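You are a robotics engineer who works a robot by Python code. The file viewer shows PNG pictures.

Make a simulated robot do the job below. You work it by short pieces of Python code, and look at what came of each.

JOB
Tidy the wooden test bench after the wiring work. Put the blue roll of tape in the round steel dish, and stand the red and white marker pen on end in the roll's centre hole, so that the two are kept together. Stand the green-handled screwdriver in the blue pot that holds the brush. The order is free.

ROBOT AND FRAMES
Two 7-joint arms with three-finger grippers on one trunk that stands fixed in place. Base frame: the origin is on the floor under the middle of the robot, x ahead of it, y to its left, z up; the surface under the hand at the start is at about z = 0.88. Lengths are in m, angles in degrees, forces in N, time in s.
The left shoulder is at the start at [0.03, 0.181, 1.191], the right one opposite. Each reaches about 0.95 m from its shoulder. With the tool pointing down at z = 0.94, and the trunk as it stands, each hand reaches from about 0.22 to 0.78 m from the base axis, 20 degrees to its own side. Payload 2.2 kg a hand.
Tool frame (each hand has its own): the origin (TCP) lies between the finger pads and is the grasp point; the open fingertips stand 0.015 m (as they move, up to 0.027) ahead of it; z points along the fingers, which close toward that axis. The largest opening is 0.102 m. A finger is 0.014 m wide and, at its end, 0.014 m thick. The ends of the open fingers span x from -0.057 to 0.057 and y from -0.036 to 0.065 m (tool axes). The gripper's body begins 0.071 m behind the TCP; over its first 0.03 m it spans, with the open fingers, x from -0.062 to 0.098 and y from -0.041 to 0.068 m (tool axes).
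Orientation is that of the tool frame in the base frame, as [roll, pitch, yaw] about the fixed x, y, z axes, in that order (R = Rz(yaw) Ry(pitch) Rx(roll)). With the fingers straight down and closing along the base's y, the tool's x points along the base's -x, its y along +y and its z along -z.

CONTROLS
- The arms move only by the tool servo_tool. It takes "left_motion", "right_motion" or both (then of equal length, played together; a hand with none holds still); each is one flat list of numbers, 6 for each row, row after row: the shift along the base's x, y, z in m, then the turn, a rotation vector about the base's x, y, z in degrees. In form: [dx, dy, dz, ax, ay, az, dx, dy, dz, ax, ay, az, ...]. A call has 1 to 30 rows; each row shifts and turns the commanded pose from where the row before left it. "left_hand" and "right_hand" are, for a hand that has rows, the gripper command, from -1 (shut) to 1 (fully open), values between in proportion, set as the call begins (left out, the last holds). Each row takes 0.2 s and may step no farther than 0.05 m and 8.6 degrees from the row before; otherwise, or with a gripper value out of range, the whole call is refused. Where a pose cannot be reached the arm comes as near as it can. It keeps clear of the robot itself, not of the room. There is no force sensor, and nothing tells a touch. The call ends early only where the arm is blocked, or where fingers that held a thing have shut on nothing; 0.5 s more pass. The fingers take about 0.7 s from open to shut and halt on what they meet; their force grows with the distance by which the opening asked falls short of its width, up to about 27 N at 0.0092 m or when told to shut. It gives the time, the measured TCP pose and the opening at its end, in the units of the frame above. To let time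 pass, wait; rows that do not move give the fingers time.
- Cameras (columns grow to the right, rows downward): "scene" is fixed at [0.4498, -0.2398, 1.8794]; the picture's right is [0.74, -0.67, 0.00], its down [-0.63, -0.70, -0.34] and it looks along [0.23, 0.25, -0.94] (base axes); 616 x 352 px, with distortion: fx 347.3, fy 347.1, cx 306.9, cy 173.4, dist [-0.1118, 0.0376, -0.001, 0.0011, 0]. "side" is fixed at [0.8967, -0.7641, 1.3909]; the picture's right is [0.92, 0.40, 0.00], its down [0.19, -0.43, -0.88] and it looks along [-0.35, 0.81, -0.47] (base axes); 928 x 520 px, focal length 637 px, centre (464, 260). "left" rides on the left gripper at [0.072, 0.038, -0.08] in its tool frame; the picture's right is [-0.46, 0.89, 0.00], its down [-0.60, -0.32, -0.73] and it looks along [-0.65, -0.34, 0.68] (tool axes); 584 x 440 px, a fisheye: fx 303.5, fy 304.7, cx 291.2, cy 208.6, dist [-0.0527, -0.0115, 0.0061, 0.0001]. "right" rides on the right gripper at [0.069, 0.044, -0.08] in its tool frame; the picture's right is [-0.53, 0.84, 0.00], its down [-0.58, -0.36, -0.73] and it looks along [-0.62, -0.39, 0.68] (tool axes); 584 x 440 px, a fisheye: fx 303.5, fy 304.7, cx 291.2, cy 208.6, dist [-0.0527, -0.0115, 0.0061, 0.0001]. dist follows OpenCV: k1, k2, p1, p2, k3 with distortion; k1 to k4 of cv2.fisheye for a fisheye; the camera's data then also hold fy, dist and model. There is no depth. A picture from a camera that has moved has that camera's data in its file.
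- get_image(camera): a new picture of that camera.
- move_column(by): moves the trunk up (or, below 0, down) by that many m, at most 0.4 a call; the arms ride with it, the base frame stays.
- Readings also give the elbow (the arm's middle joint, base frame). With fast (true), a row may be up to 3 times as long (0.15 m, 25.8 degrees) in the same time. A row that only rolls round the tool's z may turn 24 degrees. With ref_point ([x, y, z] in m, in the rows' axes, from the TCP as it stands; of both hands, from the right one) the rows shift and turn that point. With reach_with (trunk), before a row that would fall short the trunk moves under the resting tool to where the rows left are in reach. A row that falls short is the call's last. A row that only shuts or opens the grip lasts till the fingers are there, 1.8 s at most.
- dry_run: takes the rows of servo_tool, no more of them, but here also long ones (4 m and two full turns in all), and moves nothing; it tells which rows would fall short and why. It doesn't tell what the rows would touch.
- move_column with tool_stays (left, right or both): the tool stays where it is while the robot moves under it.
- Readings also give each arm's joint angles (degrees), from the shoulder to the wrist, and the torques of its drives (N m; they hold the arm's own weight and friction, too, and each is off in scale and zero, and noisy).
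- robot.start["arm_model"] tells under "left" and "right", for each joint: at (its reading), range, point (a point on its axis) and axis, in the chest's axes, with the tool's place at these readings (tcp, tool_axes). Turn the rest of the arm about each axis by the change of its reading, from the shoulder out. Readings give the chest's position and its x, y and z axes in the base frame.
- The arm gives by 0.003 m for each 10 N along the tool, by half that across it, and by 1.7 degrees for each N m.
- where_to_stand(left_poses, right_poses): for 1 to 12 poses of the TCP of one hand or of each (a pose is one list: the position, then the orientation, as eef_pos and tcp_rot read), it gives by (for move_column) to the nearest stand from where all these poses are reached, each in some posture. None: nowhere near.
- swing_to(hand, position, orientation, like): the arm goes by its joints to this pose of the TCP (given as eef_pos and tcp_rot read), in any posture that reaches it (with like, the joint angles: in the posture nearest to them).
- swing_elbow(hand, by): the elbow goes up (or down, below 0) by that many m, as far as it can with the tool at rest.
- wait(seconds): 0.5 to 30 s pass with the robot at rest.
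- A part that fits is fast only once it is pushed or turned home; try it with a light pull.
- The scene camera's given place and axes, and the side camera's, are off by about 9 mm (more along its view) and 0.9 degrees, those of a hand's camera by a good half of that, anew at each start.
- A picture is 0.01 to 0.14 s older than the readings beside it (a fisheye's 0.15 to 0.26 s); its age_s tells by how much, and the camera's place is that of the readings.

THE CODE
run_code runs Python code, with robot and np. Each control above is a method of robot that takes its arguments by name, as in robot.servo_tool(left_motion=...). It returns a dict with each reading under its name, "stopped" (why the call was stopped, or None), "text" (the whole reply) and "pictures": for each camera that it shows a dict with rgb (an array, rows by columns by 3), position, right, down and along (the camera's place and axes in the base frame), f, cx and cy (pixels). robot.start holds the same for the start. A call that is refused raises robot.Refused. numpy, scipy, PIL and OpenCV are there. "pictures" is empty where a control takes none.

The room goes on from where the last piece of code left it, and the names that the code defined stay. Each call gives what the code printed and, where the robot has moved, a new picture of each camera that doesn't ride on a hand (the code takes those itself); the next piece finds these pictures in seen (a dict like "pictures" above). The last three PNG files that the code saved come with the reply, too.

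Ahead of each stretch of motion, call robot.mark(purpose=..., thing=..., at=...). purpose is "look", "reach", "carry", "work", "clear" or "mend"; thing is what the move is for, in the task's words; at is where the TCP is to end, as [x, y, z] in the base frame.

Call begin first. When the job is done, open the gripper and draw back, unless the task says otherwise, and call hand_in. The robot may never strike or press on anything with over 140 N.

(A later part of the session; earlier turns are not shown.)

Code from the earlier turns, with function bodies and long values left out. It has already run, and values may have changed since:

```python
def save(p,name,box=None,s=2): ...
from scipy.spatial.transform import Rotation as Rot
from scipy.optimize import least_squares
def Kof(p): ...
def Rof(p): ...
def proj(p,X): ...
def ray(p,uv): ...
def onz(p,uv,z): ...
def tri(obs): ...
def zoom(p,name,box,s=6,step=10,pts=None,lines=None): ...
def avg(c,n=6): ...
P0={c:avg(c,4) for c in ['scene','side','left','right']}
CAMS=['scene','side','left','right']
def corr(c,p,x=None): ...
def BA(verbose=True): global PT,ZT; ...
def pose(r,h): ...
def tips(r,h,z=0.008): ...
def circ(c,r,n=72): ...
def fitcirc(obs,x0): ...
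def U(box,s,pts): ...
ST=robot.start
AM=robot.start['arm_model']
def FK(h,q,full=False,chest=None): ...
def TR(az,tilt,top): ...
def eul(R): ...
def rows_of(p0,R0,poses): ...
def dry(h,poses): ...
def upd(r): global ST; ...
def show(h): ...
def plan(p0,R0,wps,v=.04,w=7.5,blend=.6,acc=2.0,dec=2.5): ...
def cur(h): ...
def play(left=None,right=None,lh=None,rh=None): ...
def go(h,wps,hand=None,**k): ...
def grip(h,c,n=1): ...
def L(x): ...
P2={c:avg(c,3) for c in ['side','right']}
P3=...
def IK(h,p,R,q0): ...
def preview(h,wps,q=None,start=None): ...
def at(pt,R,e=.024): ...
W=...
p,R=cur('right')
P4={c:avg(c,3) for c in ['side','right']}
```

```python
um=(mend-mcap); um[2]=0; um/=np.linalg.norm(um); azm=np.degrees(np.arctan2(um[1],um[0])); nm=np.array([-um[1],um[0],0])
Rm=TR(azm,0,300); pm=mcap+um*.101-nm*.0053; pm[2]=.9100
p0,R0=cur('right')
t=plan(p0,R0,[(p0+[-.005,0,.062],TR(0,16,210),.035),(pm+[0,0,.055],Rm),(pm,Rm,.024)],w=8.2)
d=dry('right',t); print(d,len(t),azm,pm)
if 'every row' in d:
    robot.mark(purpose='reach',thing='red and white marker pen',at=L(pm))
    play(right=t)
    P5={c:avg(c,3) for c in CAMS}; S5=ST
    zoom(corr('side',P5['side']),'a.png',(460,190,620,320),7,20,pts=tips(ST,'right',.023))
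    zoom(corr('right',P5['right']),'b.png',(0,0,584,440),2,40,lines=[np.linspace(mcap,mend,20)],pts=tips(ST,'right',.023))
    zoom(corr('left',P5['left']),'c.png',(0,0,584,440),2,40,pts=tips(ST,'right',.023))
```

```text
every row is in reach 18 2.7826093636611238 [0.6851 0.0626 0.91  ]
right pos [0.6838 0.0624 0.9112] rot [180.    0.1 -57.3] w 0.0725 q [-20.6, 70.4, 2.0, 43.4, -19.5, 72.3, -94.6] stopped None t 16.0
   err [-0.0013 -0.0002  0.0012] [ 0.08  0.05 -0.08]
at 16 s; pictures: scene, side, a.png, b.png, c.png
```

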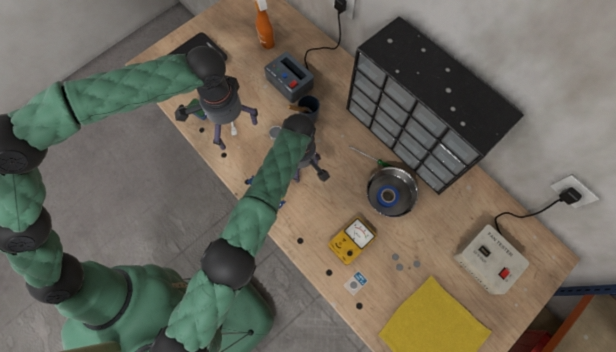

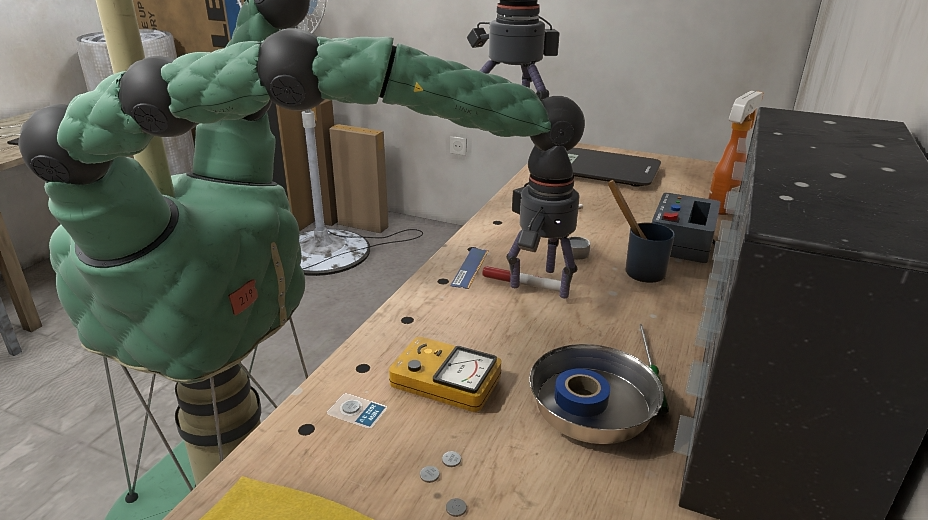

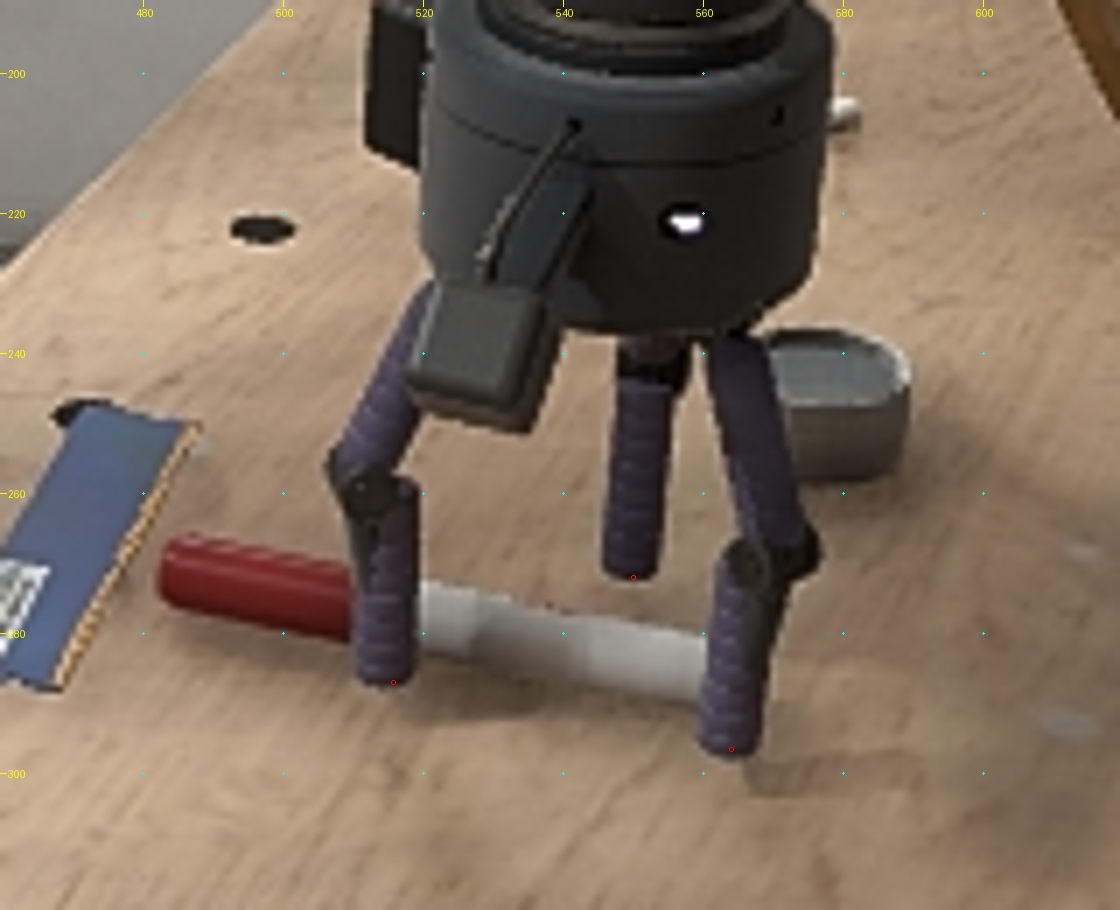

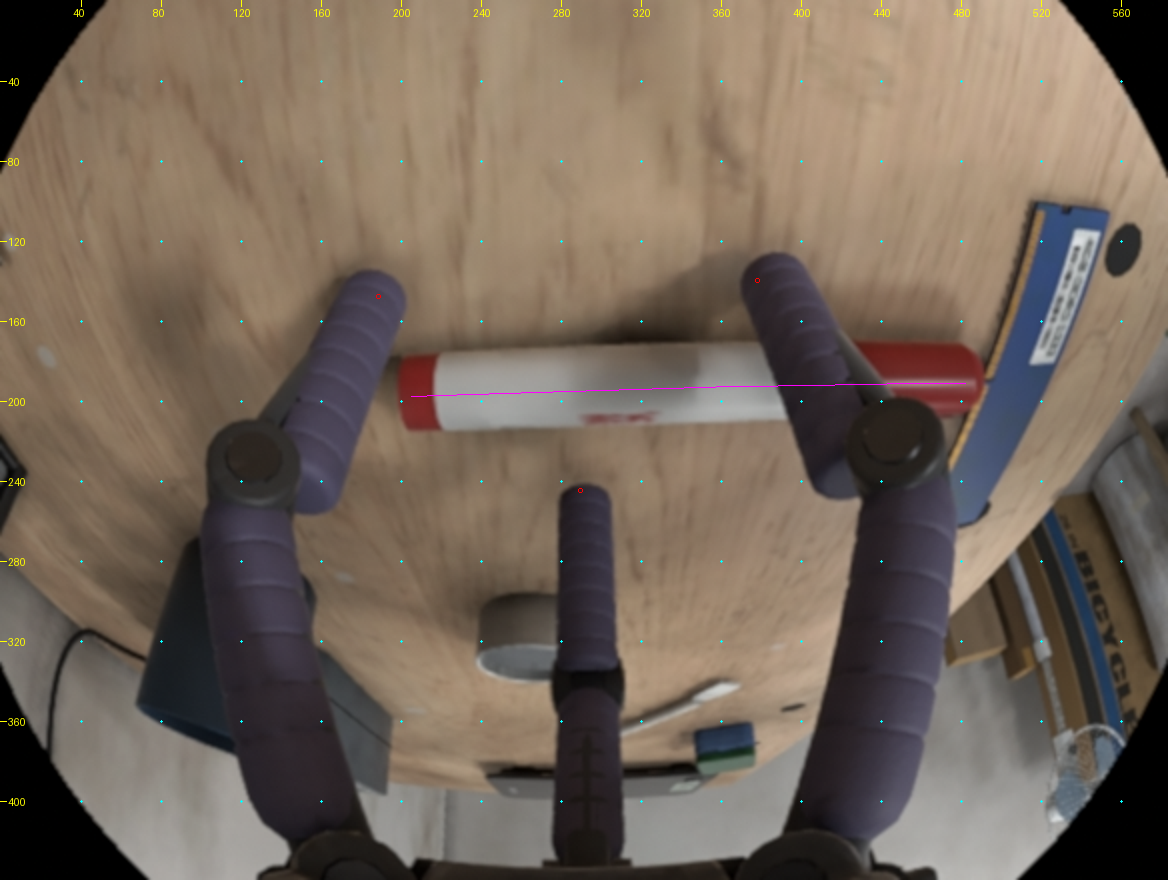

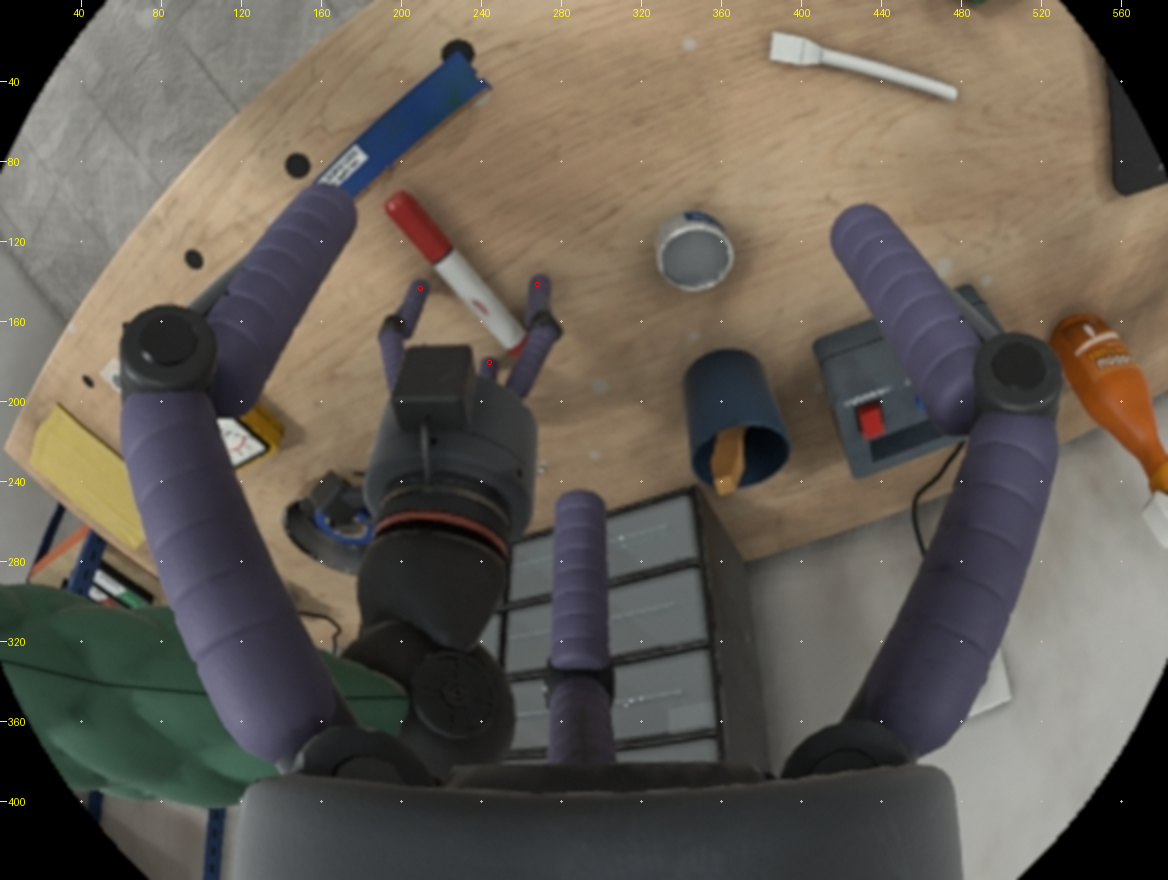

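```python
grip('right',-.60)
P6={c:avg(c,3) for c in CAMS}; S6=ST
zoom(corr('side',P6['side']),'a.png',(475,230,595,310),10,10,pts=tips(ST,'right',.027))
zoom(corr('right',P6['right']),'b.png',(160,100,520,340),4,20,lines=[np.linspace(mcap,mend,20)],pts=tips(ST,'right',.027))
zoom(corr('left',P6['left']),'c.png',(180,85,290,215),8,10,pts=tips(ST,'right',.027))
```

```text
right pos [0.6834 0.0621 0.9111] rot [179.8   0.1 -57.5] w 0.0235 q [-20.7, 70.6, 1.9, 43.3, -19.6, 72.6, -94.6] stopped None t 17.1
   err [-0.0017 -0.0005  0.0011] [-0.02  0.22 -0.28]
at 17 s; pictures: scene, side, a.png, b.png, c.png
```

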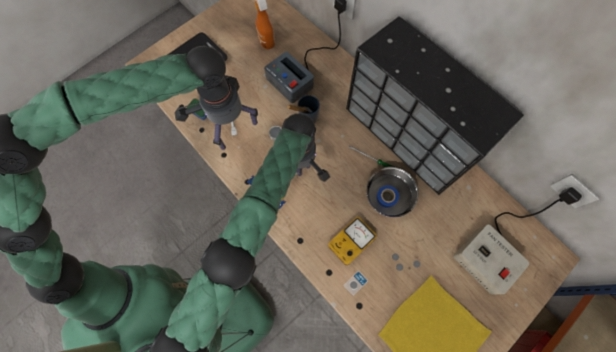

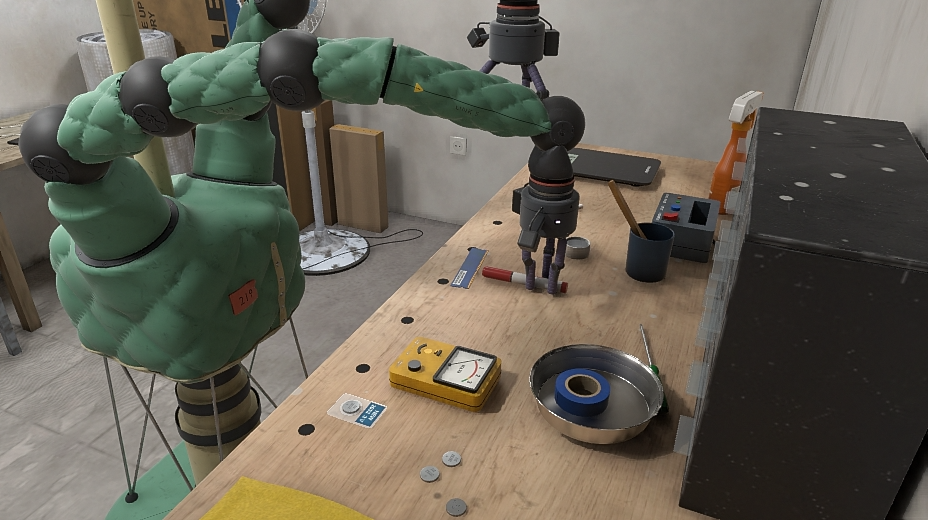

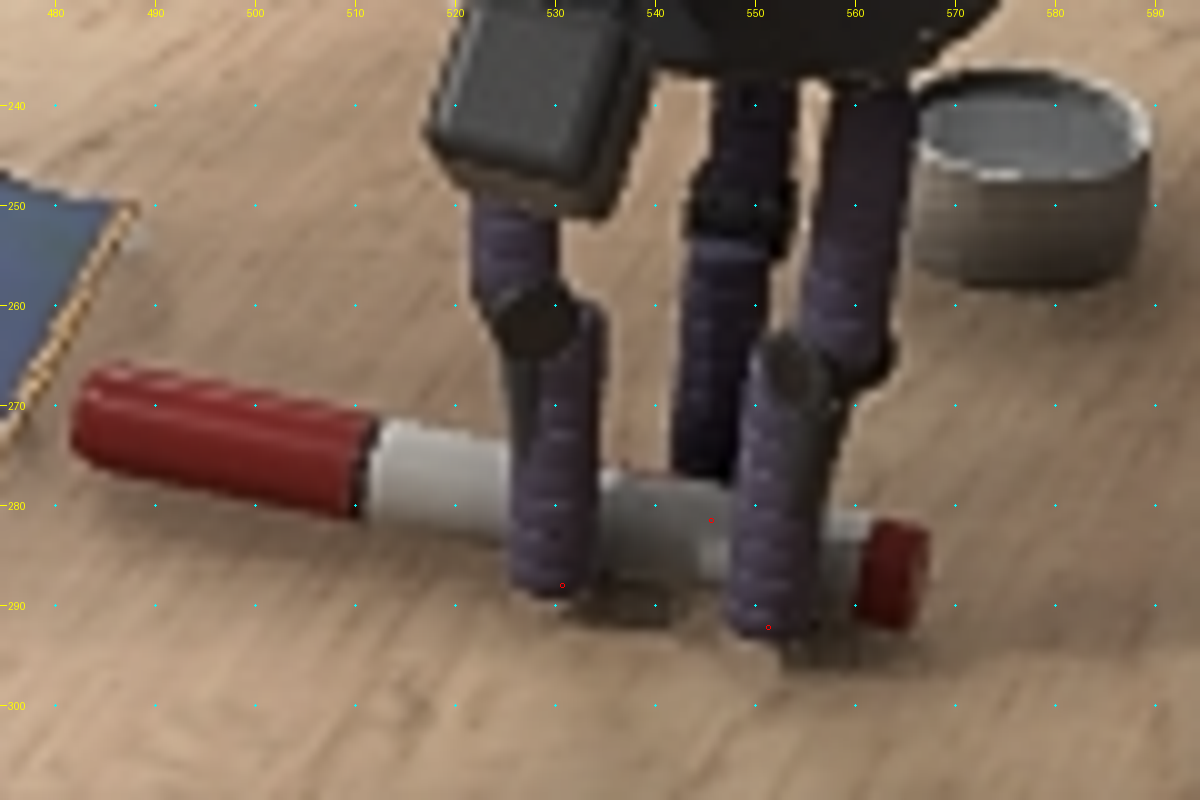

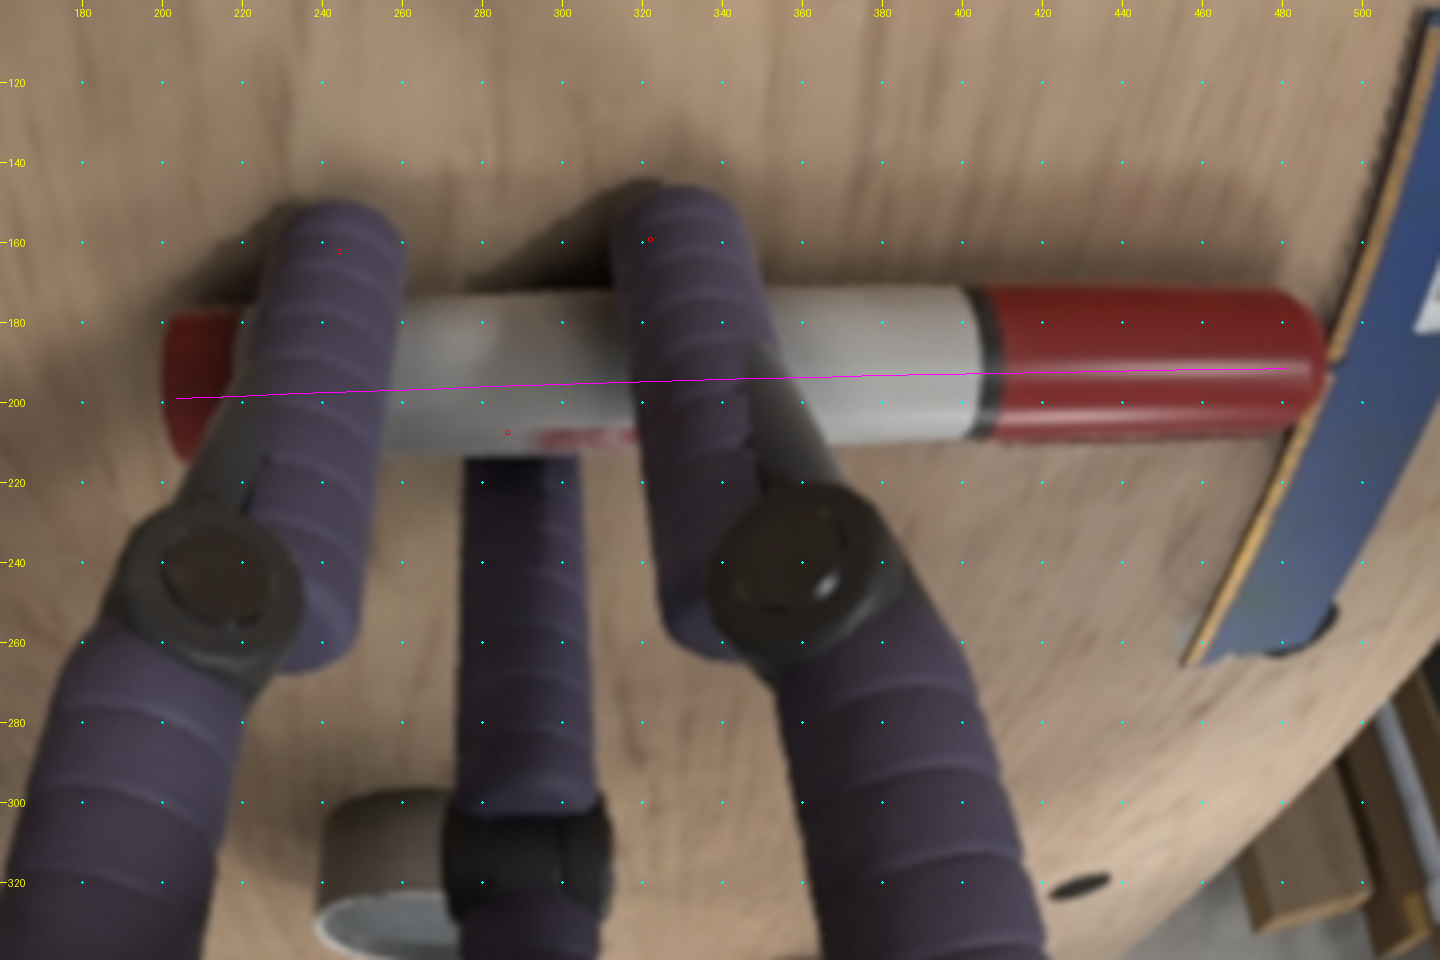

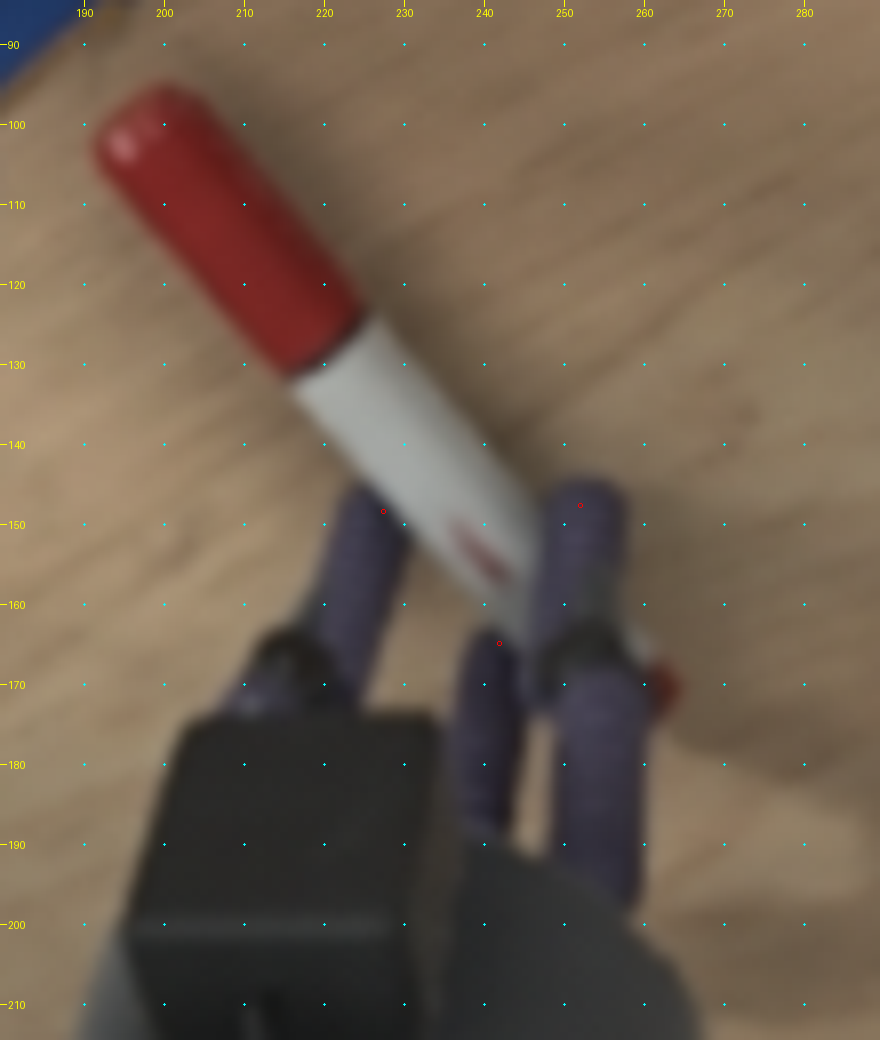

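```python
def ext(w): # fingertip lead ahead of the TCP
    d=w/2+.008-.023; return .027-(.056-np.sqrt(.056**2-d*d))
def frad(w): return w/2+.008
def ftip(w,a): a=np.radians(a); return np.array([frad(w)*np.cos(a),frad(w)*np.sin(a),ext(w)])
def tips(r,h,z=None):
    t,R=pose(r,h); return np.array([t+R@ftip(r[h+'_gripper_width'],a) for a in (90,210,330)])
def hand_spheres(w):
    S=[]
    for a in (90,210,330):
        e=np.array([np.cos(np.radians(a)),np.sin(np.radians(a)),0]); t=ftip(w,a)
        for s in np.arange(.005,.05,.006): S.append((t-[0,0,s],.007,'f%d'%a))
        k=t-[0,0,.047]+e*.007; S.append((k,.010,'k%d'%a)); b=e*.03+[0,0,-.076]
        for s in np.linspace(0,1,7): S.append((k+(b-k)*s,.008,'p%d'%a))
    for z in (-.085,-.105,-.125):
        for a in np.radians(np.arange(0,360,30)): S.append((np.array([.028*np.cos(a),.028*np.sin(a),z]),.016,'body'))
    for z in (-.15,-.18): S.append((np.array([0,0,z]),.04,'neck'))
    S.append((np.array([0,0,-.232]),.045,'wrist'))
    S.append((np.array([.080,.046,-.09]),.022,'cam')); S.append((np.array([.055,.032,-.095]),.012,'cam'))
    for z in(-.095,-.115): S.append((np.array([-.043,.025,z]),.02,'box'))
    return np.array([s[0] for s in S]),np.array([s[1] for s in S]),[s[2] for s in S]
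def dbox(X,lo,hi): 
    d=np.maximum(np.array(lo)-X,X-np.array(hi)); return np.linalg.norm(np.maximum(d,0),axis=1)+np.minimum(d.max(1),0)
def dseg(X,a,b,r):
    a,b=np.array(a),np.array(b); s=np.clip((X-a)@(b-a)/((b-a)@(b-a)),0,1); return np.linalg.norm(X-a-s[:,None]*(b-a),axis=1)-r
def drev(X,c,prof):
    Y=np.c_[np.hypot(X[:,0]-c[0],X[:,1]-c[1]),X[:,2]]; return np.min([dseg(Y,prof[i],prof[i+1],0) for i in range(len(prof)-1)],0)
ENV=dict(table=lambda X:X[:,2]-.881,cab=lambda X:np.minimum(dbox(X,[.929,-.28,.88],[1.1,.12,1.18]),dbox(X,[.913,-.27,.915],[1.1,.11,1.16])),
 dish=lambda X:drev(X,(.8176,-.179),[(0,.894),(.064,.894),(.071,.908),(.076,.924)]),pot=lambda X:drev(X,(.8193,.1805),[(0,.884),(.033,.884),(.033,.956)]),
 brush=lambda X:dseg(X,(.7457,.1807,1.024),(.83,.18,.89),.008),tester=lambda X:dbox(X,[.57,-.25,.88],[.70,-.16,.913]),tin=lambda X:dbox(X,[.676,.178,.88],[.72,.222,.903]),psu=lambda X:dbox(X,[.805,.25,.88],[.915,.41,.955]),bottle=lambda X:dseg(X,(.88,.52,.9),(.88,.52,1.1),.045))
def clear(h,t,w,skip=()):
    Sx,Sr,Sn=hand_spheres(w); out={}
    for i,(p,R) in enumerate(t):
        X=p+Sx@R.T
        for n,f in ENV.items():
            d=f(X)-Sr; j=d.argmin()
            if n not in out or d[j]<out[n][0]: out[n]=(round(float(d[j]),4),Sn[j],i)
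    print(h,{k:v for k,v in out.items() if v[0]<.05})
def mutual(tl,tr,wl,wr):
    A,ra,na=hand_spheres(wl); B,rb,nb=hand_spheres(wr); o=[]
    for i in range(max(len(tl),len(tr))):
        a=tl[min(i,len(tl)-1)]; b=tr[min(i,len(tr)-1)]
        D=np.linalg.norm((a[0]+A@a[1].T)[:,None]-(b[0]+B@b[1].T)[None],axis=2)-ra[:,None]-rb[None]; o.append(D.min())
    print('hands',np.round(o,2))
Rs=TR(-46,53,315); w0=.034
mid=(ftip(w0,90)+ftip(w0,210))/2
ps=np.array([.876,-.095,.890])-Rs@mid; print(ps,[ps+Rs@ftip(w0,a) for a in(90,210,330)])
pre=ps-Rs[:,2]*.04+[0,0,.008]
pl,Rl=cur('left'); tl=plan(pl,Rl,[(pre,Rs)],w=8.2)
p0,R0=cur('right'); stage=(np.array([.67,-.265,1.04]),TR(-27,45,300))
tr=plan(p0,R0,[(p0+[0,-.01,.05],R0,.03),(np.array([.68,-.09,1.02]),TR(-15,18,300)),stage],v=.045)
tl=[(pl,Rl)]*4+tl
clear('left',tl,.1); clear('left',tl+[(ps,Rs)],w0); clear('right',tr,.024); mutual(tl,tr,.06,.024)
print(len(tl),len(tr)); print(dry('right',tr)); preview('left',[(pre,Rs),(ps,Rs)]); preview('right',[stage])
pR,RR=pose(S6,'right'); mc_t=RR.T@(mcap+[0,-.0008,0]-pR); me_t=RR.T@(mend+[0,-.0008,0]-pR)
print(np.array([p+R@mc_t for p,R in tr]))
```

```text
[ 0.8638 -0.087   0.9159] [array([ 0.8586, -0.1071,  0.8855]), array([ 0.8934, -0.0829,  0.8945]), array([ 0.8842, -0.1174,  0.9189])]
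left {'table': (0.0213, 'f90', 18), 'cab': (0.025, 'f210', 18), 'dish': (0.0205, 'f90', 18), 'brush': (0.0442, 'box', 12)}
left {'table': (0.0005, 'f90', 19), 'cab': (0.0214, 'f210', 19), 'dish': (0.0078, 'f330', 19), 'brush': (0.0442, 'box', 12)}
right {'table': (0.0069, 'f90', 0)}
hands [0.08 0.08 0.09 0.11 0.13 0.15 0.16 0.17 0.19 0.21 0.22 0.22 0.2  0.18 0.16 0.15 0.15 0.14 0.14]
19 12
every row is in reach
[ 0.842 -0.064  0.948] [-9. 72. -2. 49. 32. 27. 67.] err 0.00 maxstep 5 wrist [0.711 0.067 1.088] elbow [0.39 0.16 1.19]
[ 0.864 -0.087  0.916] [-9. 84. -3. 31. 26. 33. 74.] err 0.00 maxstep 10 wrist [0.734 0.044 1.056] elbow [0.4  0.13 1.13]
[ 0.67  -0.265  1.04 ] [ -3.  21.  14.  96. -87.  35. -27.] err 0.00 maxstep 15 wrist [ 0.522 -0.192  1.205] elbow [ 0.24 -0.27  1.38]
[[ 0.5858  0.0609  0.8956]
 [ 0.5858  0.0561  0.9155]
 [ 0.586   0.0426  0.9366]
 [ 0.5872  0.0164  0.9478]
 [ 0.5898 -0.0143  0.956 ]
 [ 0.5936 -0.0461  0.9634]
 [ 0.5983 -0.0814  0.9657]
 [ 0.6036 -0.1206  0.9625]
 [ 0.6098 -0.1611  0.959 ]
 [ 0.6168 -0.2024  0.9563]
 [ 0.6213 -0.2275  0.9551]
 [ 0.6229 -0.236   0.9549]]
at 17 s; pictures: scene, side
```

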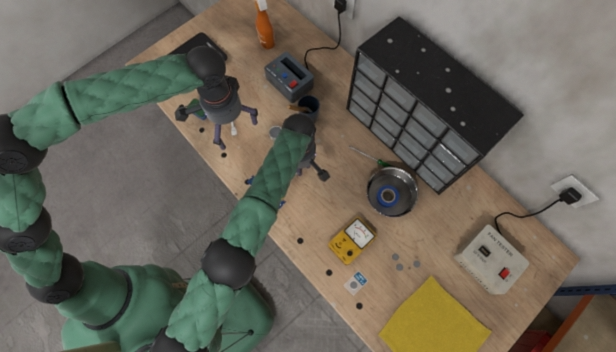

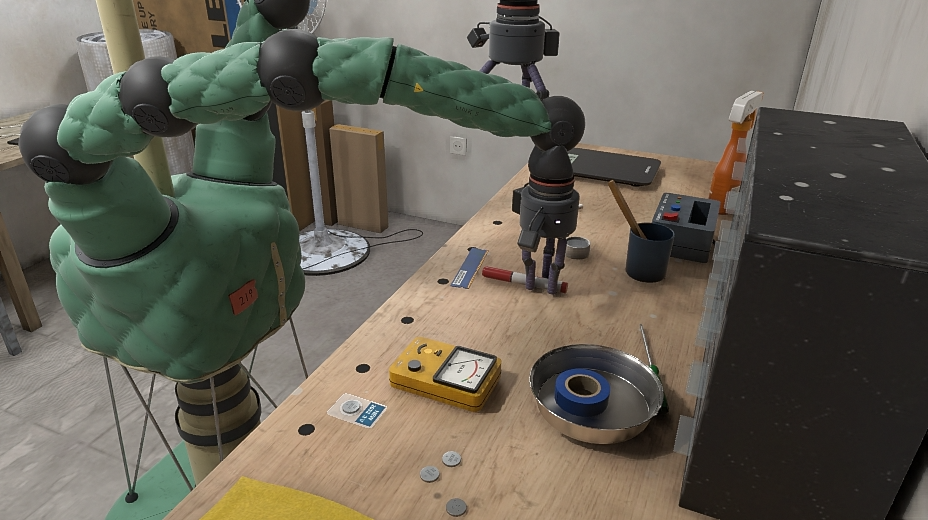

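```python
robot.mark(purpose='carry',thing='red and white marker pen',at=L(stage[0]))
r=play(right=tr)
tl=tl[4:]; d=dry('left',tl+[(ps,Rs)]); print(d)
if r['stopped'] is None and ST['right_gripper_width']>.022 and 'every row' in d:
    robot.mark(purpose='reach',thing='green-handled screwdriver',at=L(ps))
    play(left=tl,lh=-.44)
P7={c:avg(c,4) for c in CAMS}; S7=ST
zoom(corr('side',P7['side']),'a.png',(540,240,730,440),6,20,pts=tips(ST,'left'))
zoom(corr('left',P7['left']),'b.png',(0,0,584,440),2,40,pts=list(tips(ST,'left'))+list(PT.values()),lines=[circ((.8176,-.179,.9235),.075)])
zoom(corr('right',P7['right']),'c.png',(0,0,584,440),2,40)
```

```text
right pos [ 0.673  -0.1553  1.0314] rot [-155.6  -13.6  -82.1] w 0.018 q [-11.2, 27.3, 16.0, 80.8, -49.6, 43.7, -61.0] stopped stopped in row 9 (right hand): the held thing left the tool; the commanded pose is now the measured one t 19.2
   err [ 0.003   0.1097 -0.0086] [ 6.63 15.96  7.73]
time: 19.2
left_eef_pos: [0.5765, 0.1926, 1.1189]
left_tcp_rot: [180.0, -0.1, 180.0]
left_gripper_width: 0.1001
left_joint angles: [-8.2, 25.1, 5.2, 76.9, -20.4, 76.6, 13.7]
left_joint torques: [-7.51, -18.22, -13.5, -8.26, -0.05, 0.08, 0.34]
left_elbow: [0.231, 0.2631, 1.3952]
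right_eef_pos: [0.673, -0.1553, 1.0314]
right_tcp_rot: [-155.6, -13.6, -82.1]
right_gripper_width: 0.018
right_joint angles: [-11.2, 27.3, 16.0, 80.8, -49.6, 43.7, -61.0]
right_joint torques: [-7.39, -19.85, -14.14, -8.84, -0.53, -0.32, 0.06]
right_elbow: [0.2673, -0.2302, 1.3663]
right joints allow a turn about the tool's z of: [240.0, -110.0]
trunk travel left (down, up): [-0.176, 0.364]
chest position: [0.0034, 0.0001, 1.0903]
chest axes: [[1.0, 0.0002, -0.0032], [-0.0002, 1.0, 0.0002], [0.0032, -0.0002, 1.0]]
stopped in row 9 (right hand): the held thing left the tool; the commanded pose is now the measured one
every row is in reach
at 19 s; pictures: scene, side, a.png, b.png, c.png
```

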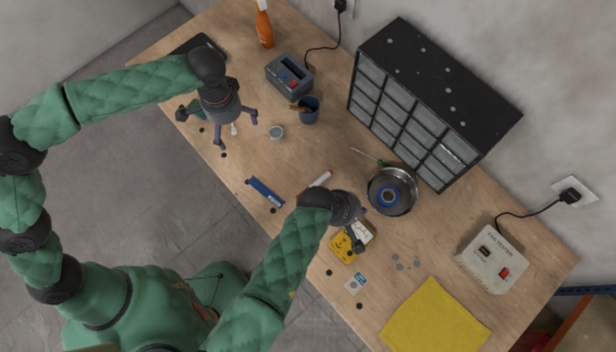

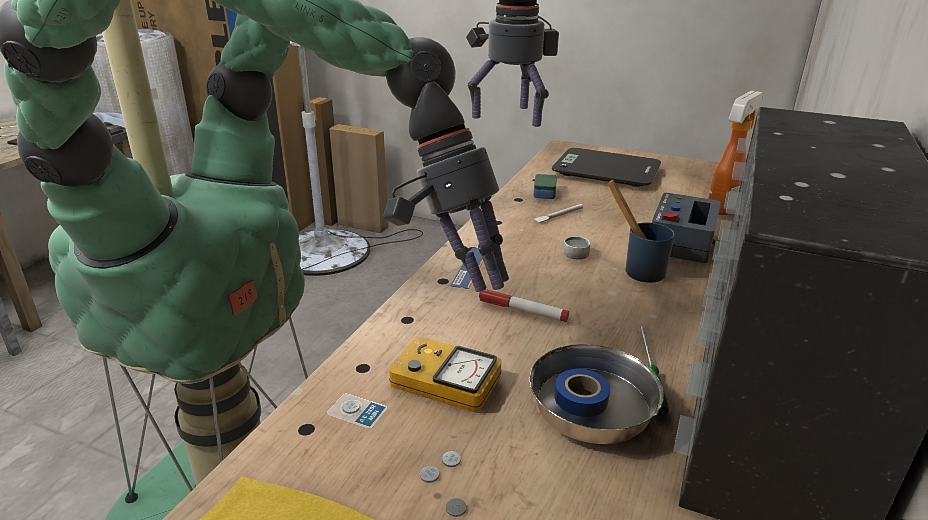

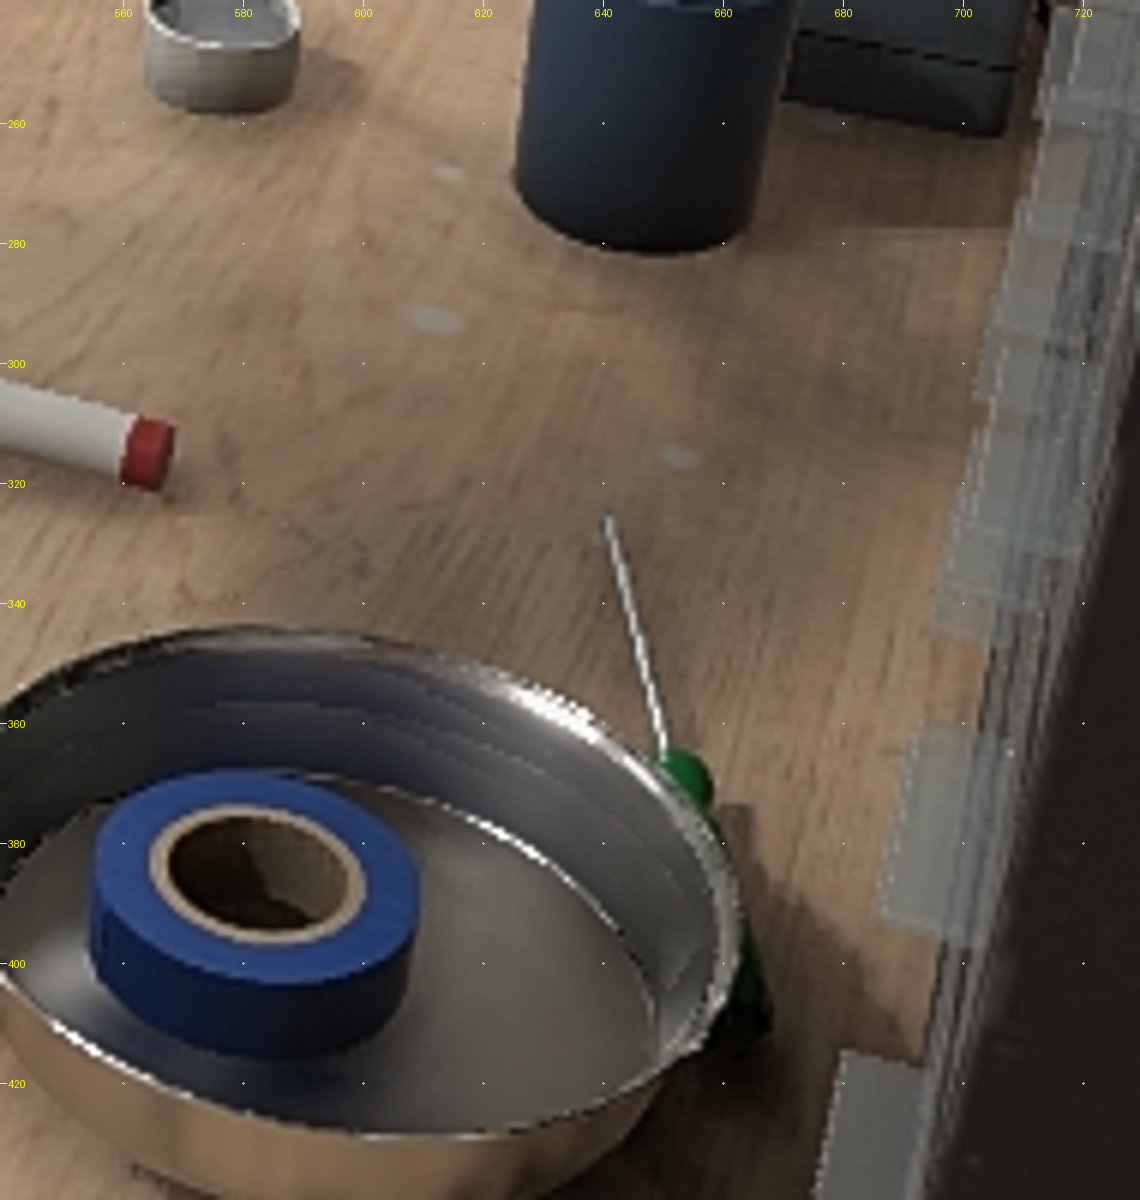

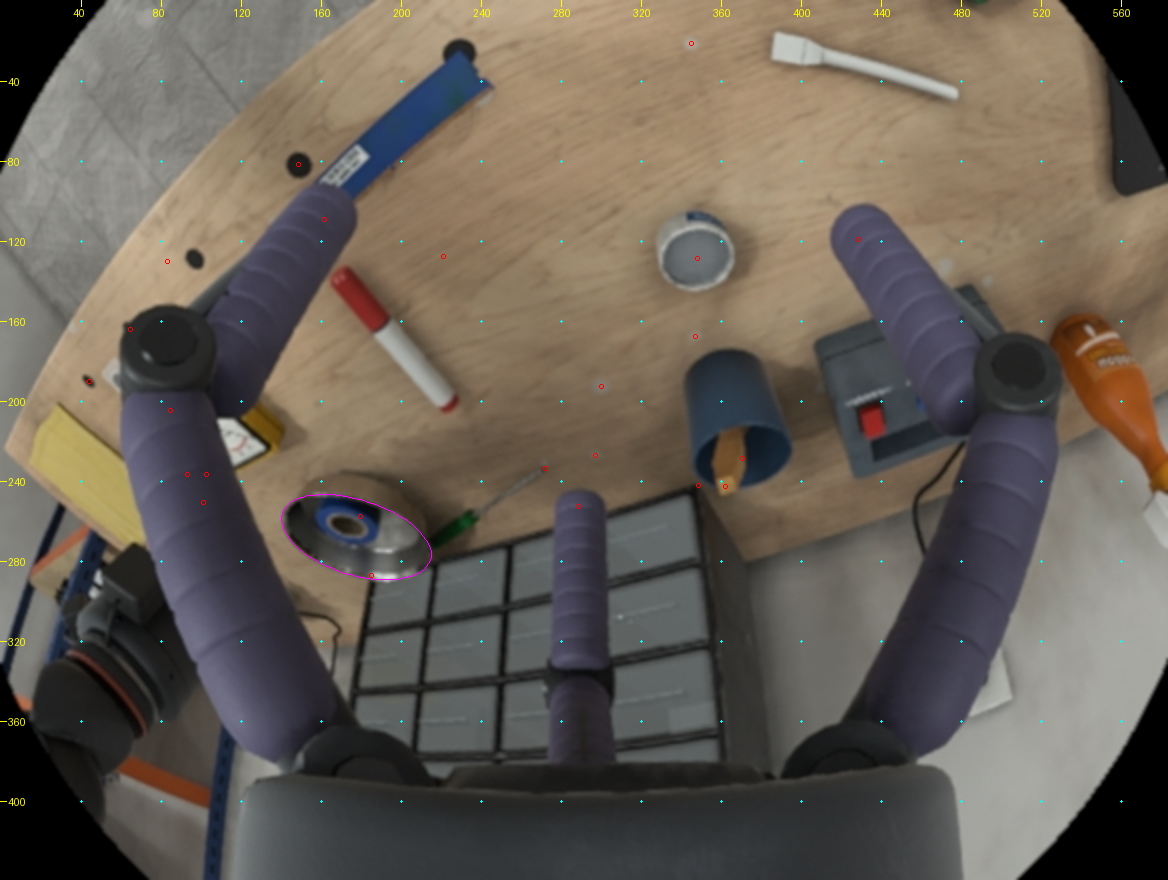

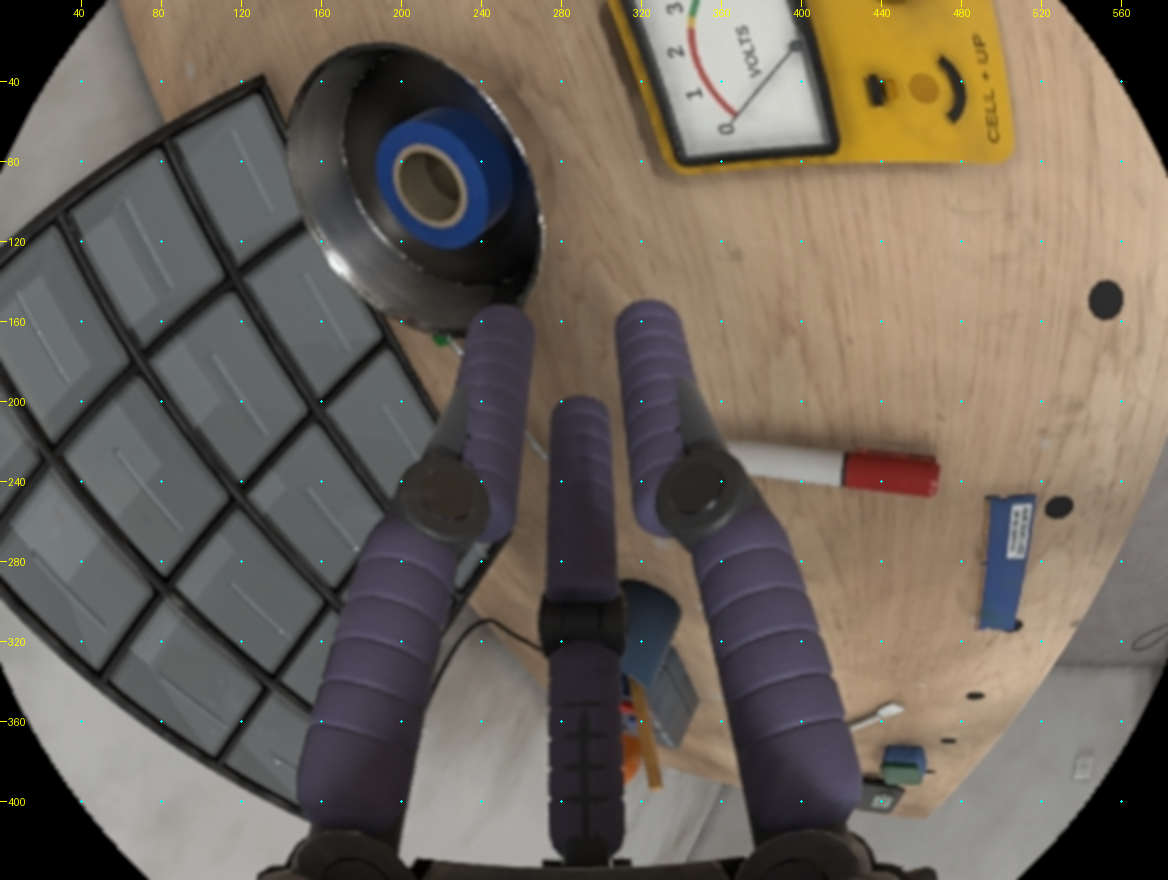

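```python
zoom(P7['side'],'a.png',(470,280,580,330),12,10)
zoom(P7['left'],'b.png',(150,120,250,220),10,10)
zoom(P7['right'],'c.png',(350,200,490,270),9,10)
print(np.abs(P2['right']['rgb']-P3['right']['rgb'])[160:230,240:340].mean())
```

```text
21.049238095238096
at 19 s; pictures: a.png, b.png, c.png
```

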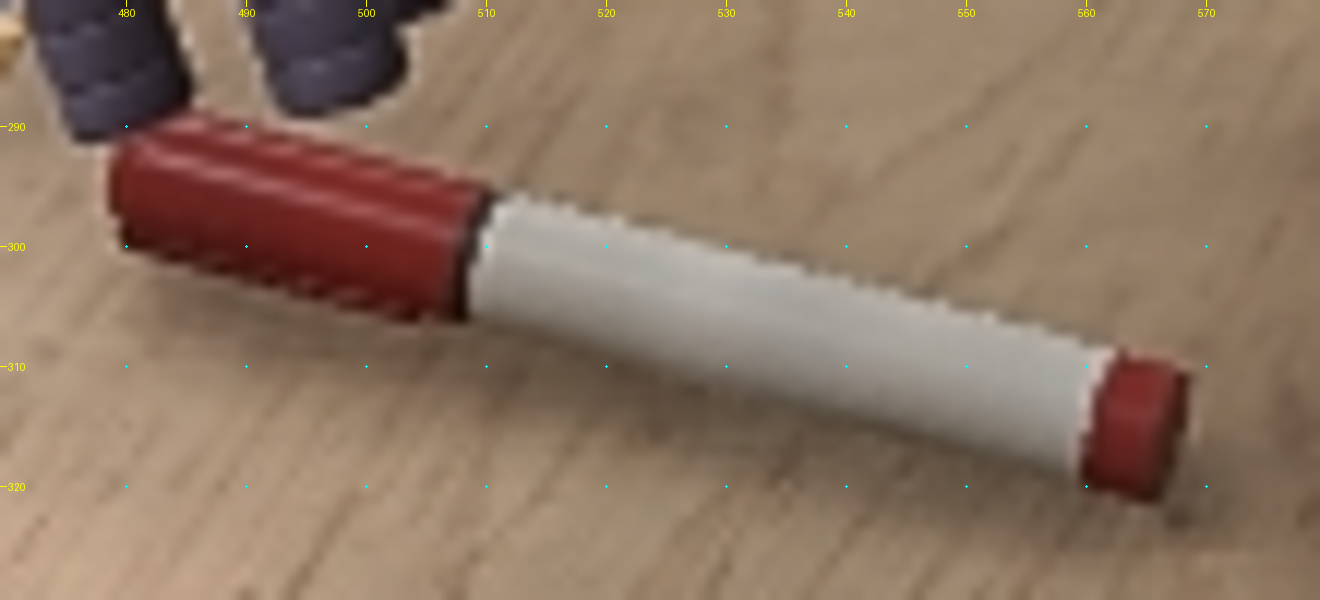

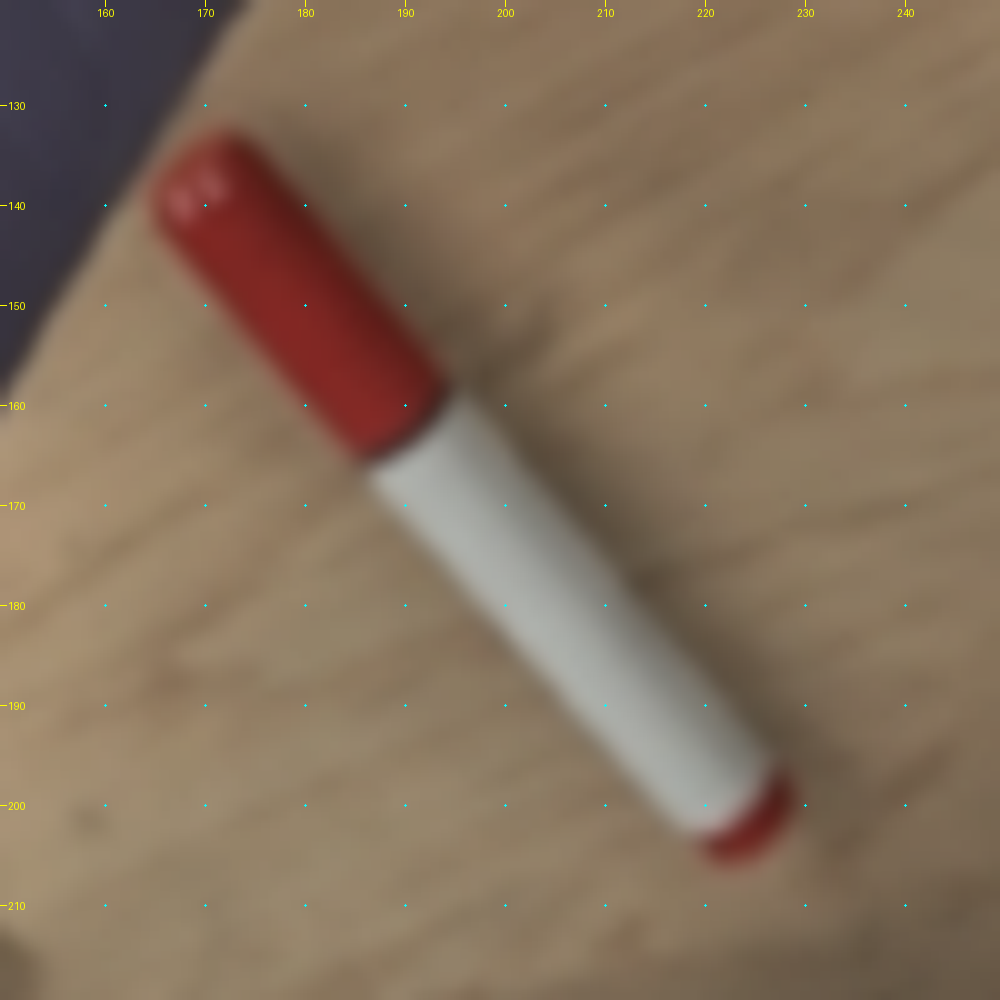

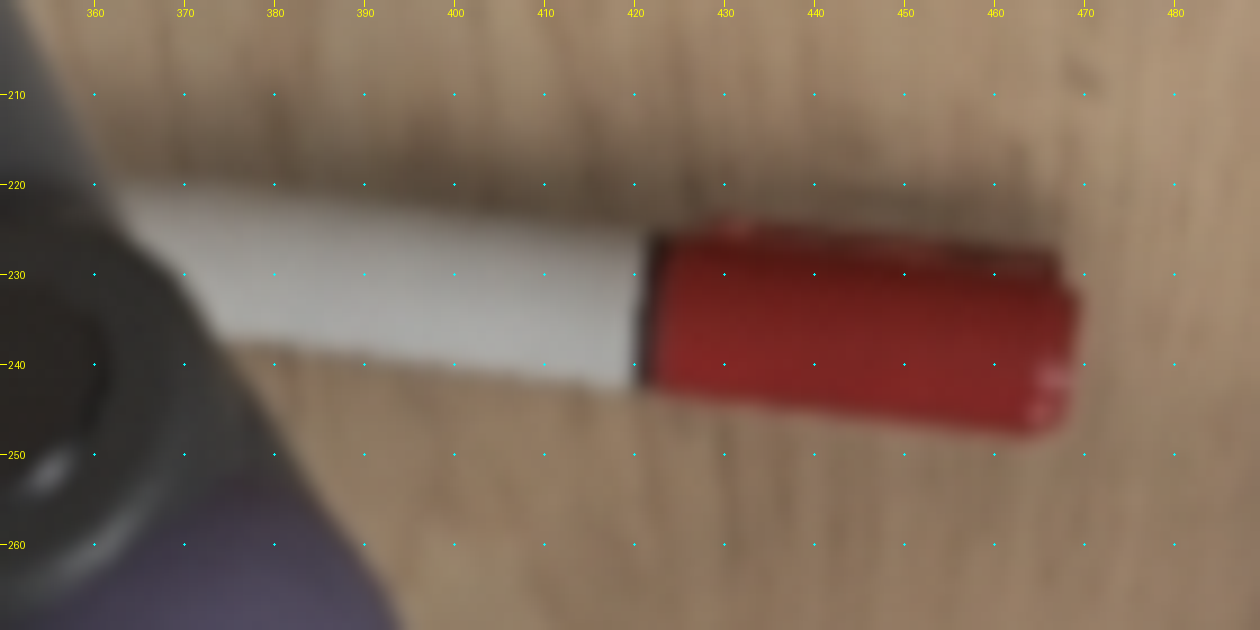

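```python
for n,obs in dict(mcap=[('side',P7,(470,280),12,(120,170)),('left',P7,(150,120),10,(190,165)),('right',P7,(350,200),9,(1073,358))],
  mend=[('side',P7,(470,280),12,(1167,436)),('left',P7,(150,120),10,(750,820))],
  mmid=[('side',P7,(470,280),12,(484,257)),('left',P7,(150,120),10,(406,420)),('right',P7,(350,200),9,(642,311))]).items():
    X,e=tri([(corr(c,PP[c]),U(b,s,[p])[0]) for c,PP,b,s,p in obs]); print(n,X,e); globals()[n]=X
def cmd_w(w): return (w+.0024)/.0512-1
um=(mend-mcap); um[2]=0; um/=np.linalg.norm(um); azm=np.degrees(np.arctan2(um[1],um[0])); nm=np.array([-um[1],um[0],0])
Rm=TR(azm,0,300); pm=mcap+um*.077-nm*.0050; pm[2]=.9074
p0,R0=cur('right')
t=plan(p0,R0,[(pm+[0,-.002,.05],Rm),(pm,Rm,.022)])
d=dry('right',t); print(d,len(t),azm,pm); clear('right',t,.06)
if 'every row' in d:
    robot.mark(purpose='mend',thing='red and white marker pen',at=L(pm))
    play(right=t,rh=cmd_w(.06))
    P8={c:avg(c,3) for c in CAMS}; S8=ST
    zoom(corr('side',P8['side']),'a.png',(470,250,590,340),10,10,pts=tips(ST,'right'))
    zoom(corr('right',P8['right']),'b.png',(120,100,480,340),4,20,lines=[np.linspace(mcap,mend,20)],pts=tips(ST,'right'))
```

```text
mcap [ 0.6065 -0.0056  0.8875] [array([0.4, 1.8]), array([-0.8,  0.1]), array([0.1, 2.9])]
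mend [ 0.7402 -0.0079  0.8892] [array([-0.,  0.]), array([0., 0.])]
mmid [ 0.6556 -0.007   0.8879] [array([0.7, 2.1]), array([-0.7,  0.5]), array([1.1, 3. ])]
every row is in reach 9 -0.9951512519865912 [ 0.6834 -0.0119  0.9074]
right {'table': (-0.0006, 'f90', 8)}
right pos [ 0.6837 -0.011   0.9055] rot [-179.8   -0.1  -61.1] w 0.06 q [-15.1, 61.9, 6.0, 51.7, -21.2, 66.9, -94.4] stopped None t 21.4
   err [ 0.0003  0.0009 -0.0019] [ 0.01 -0.22 -0.1 ]
at 21 s; pictures: scene, side, a.png, b.png
```

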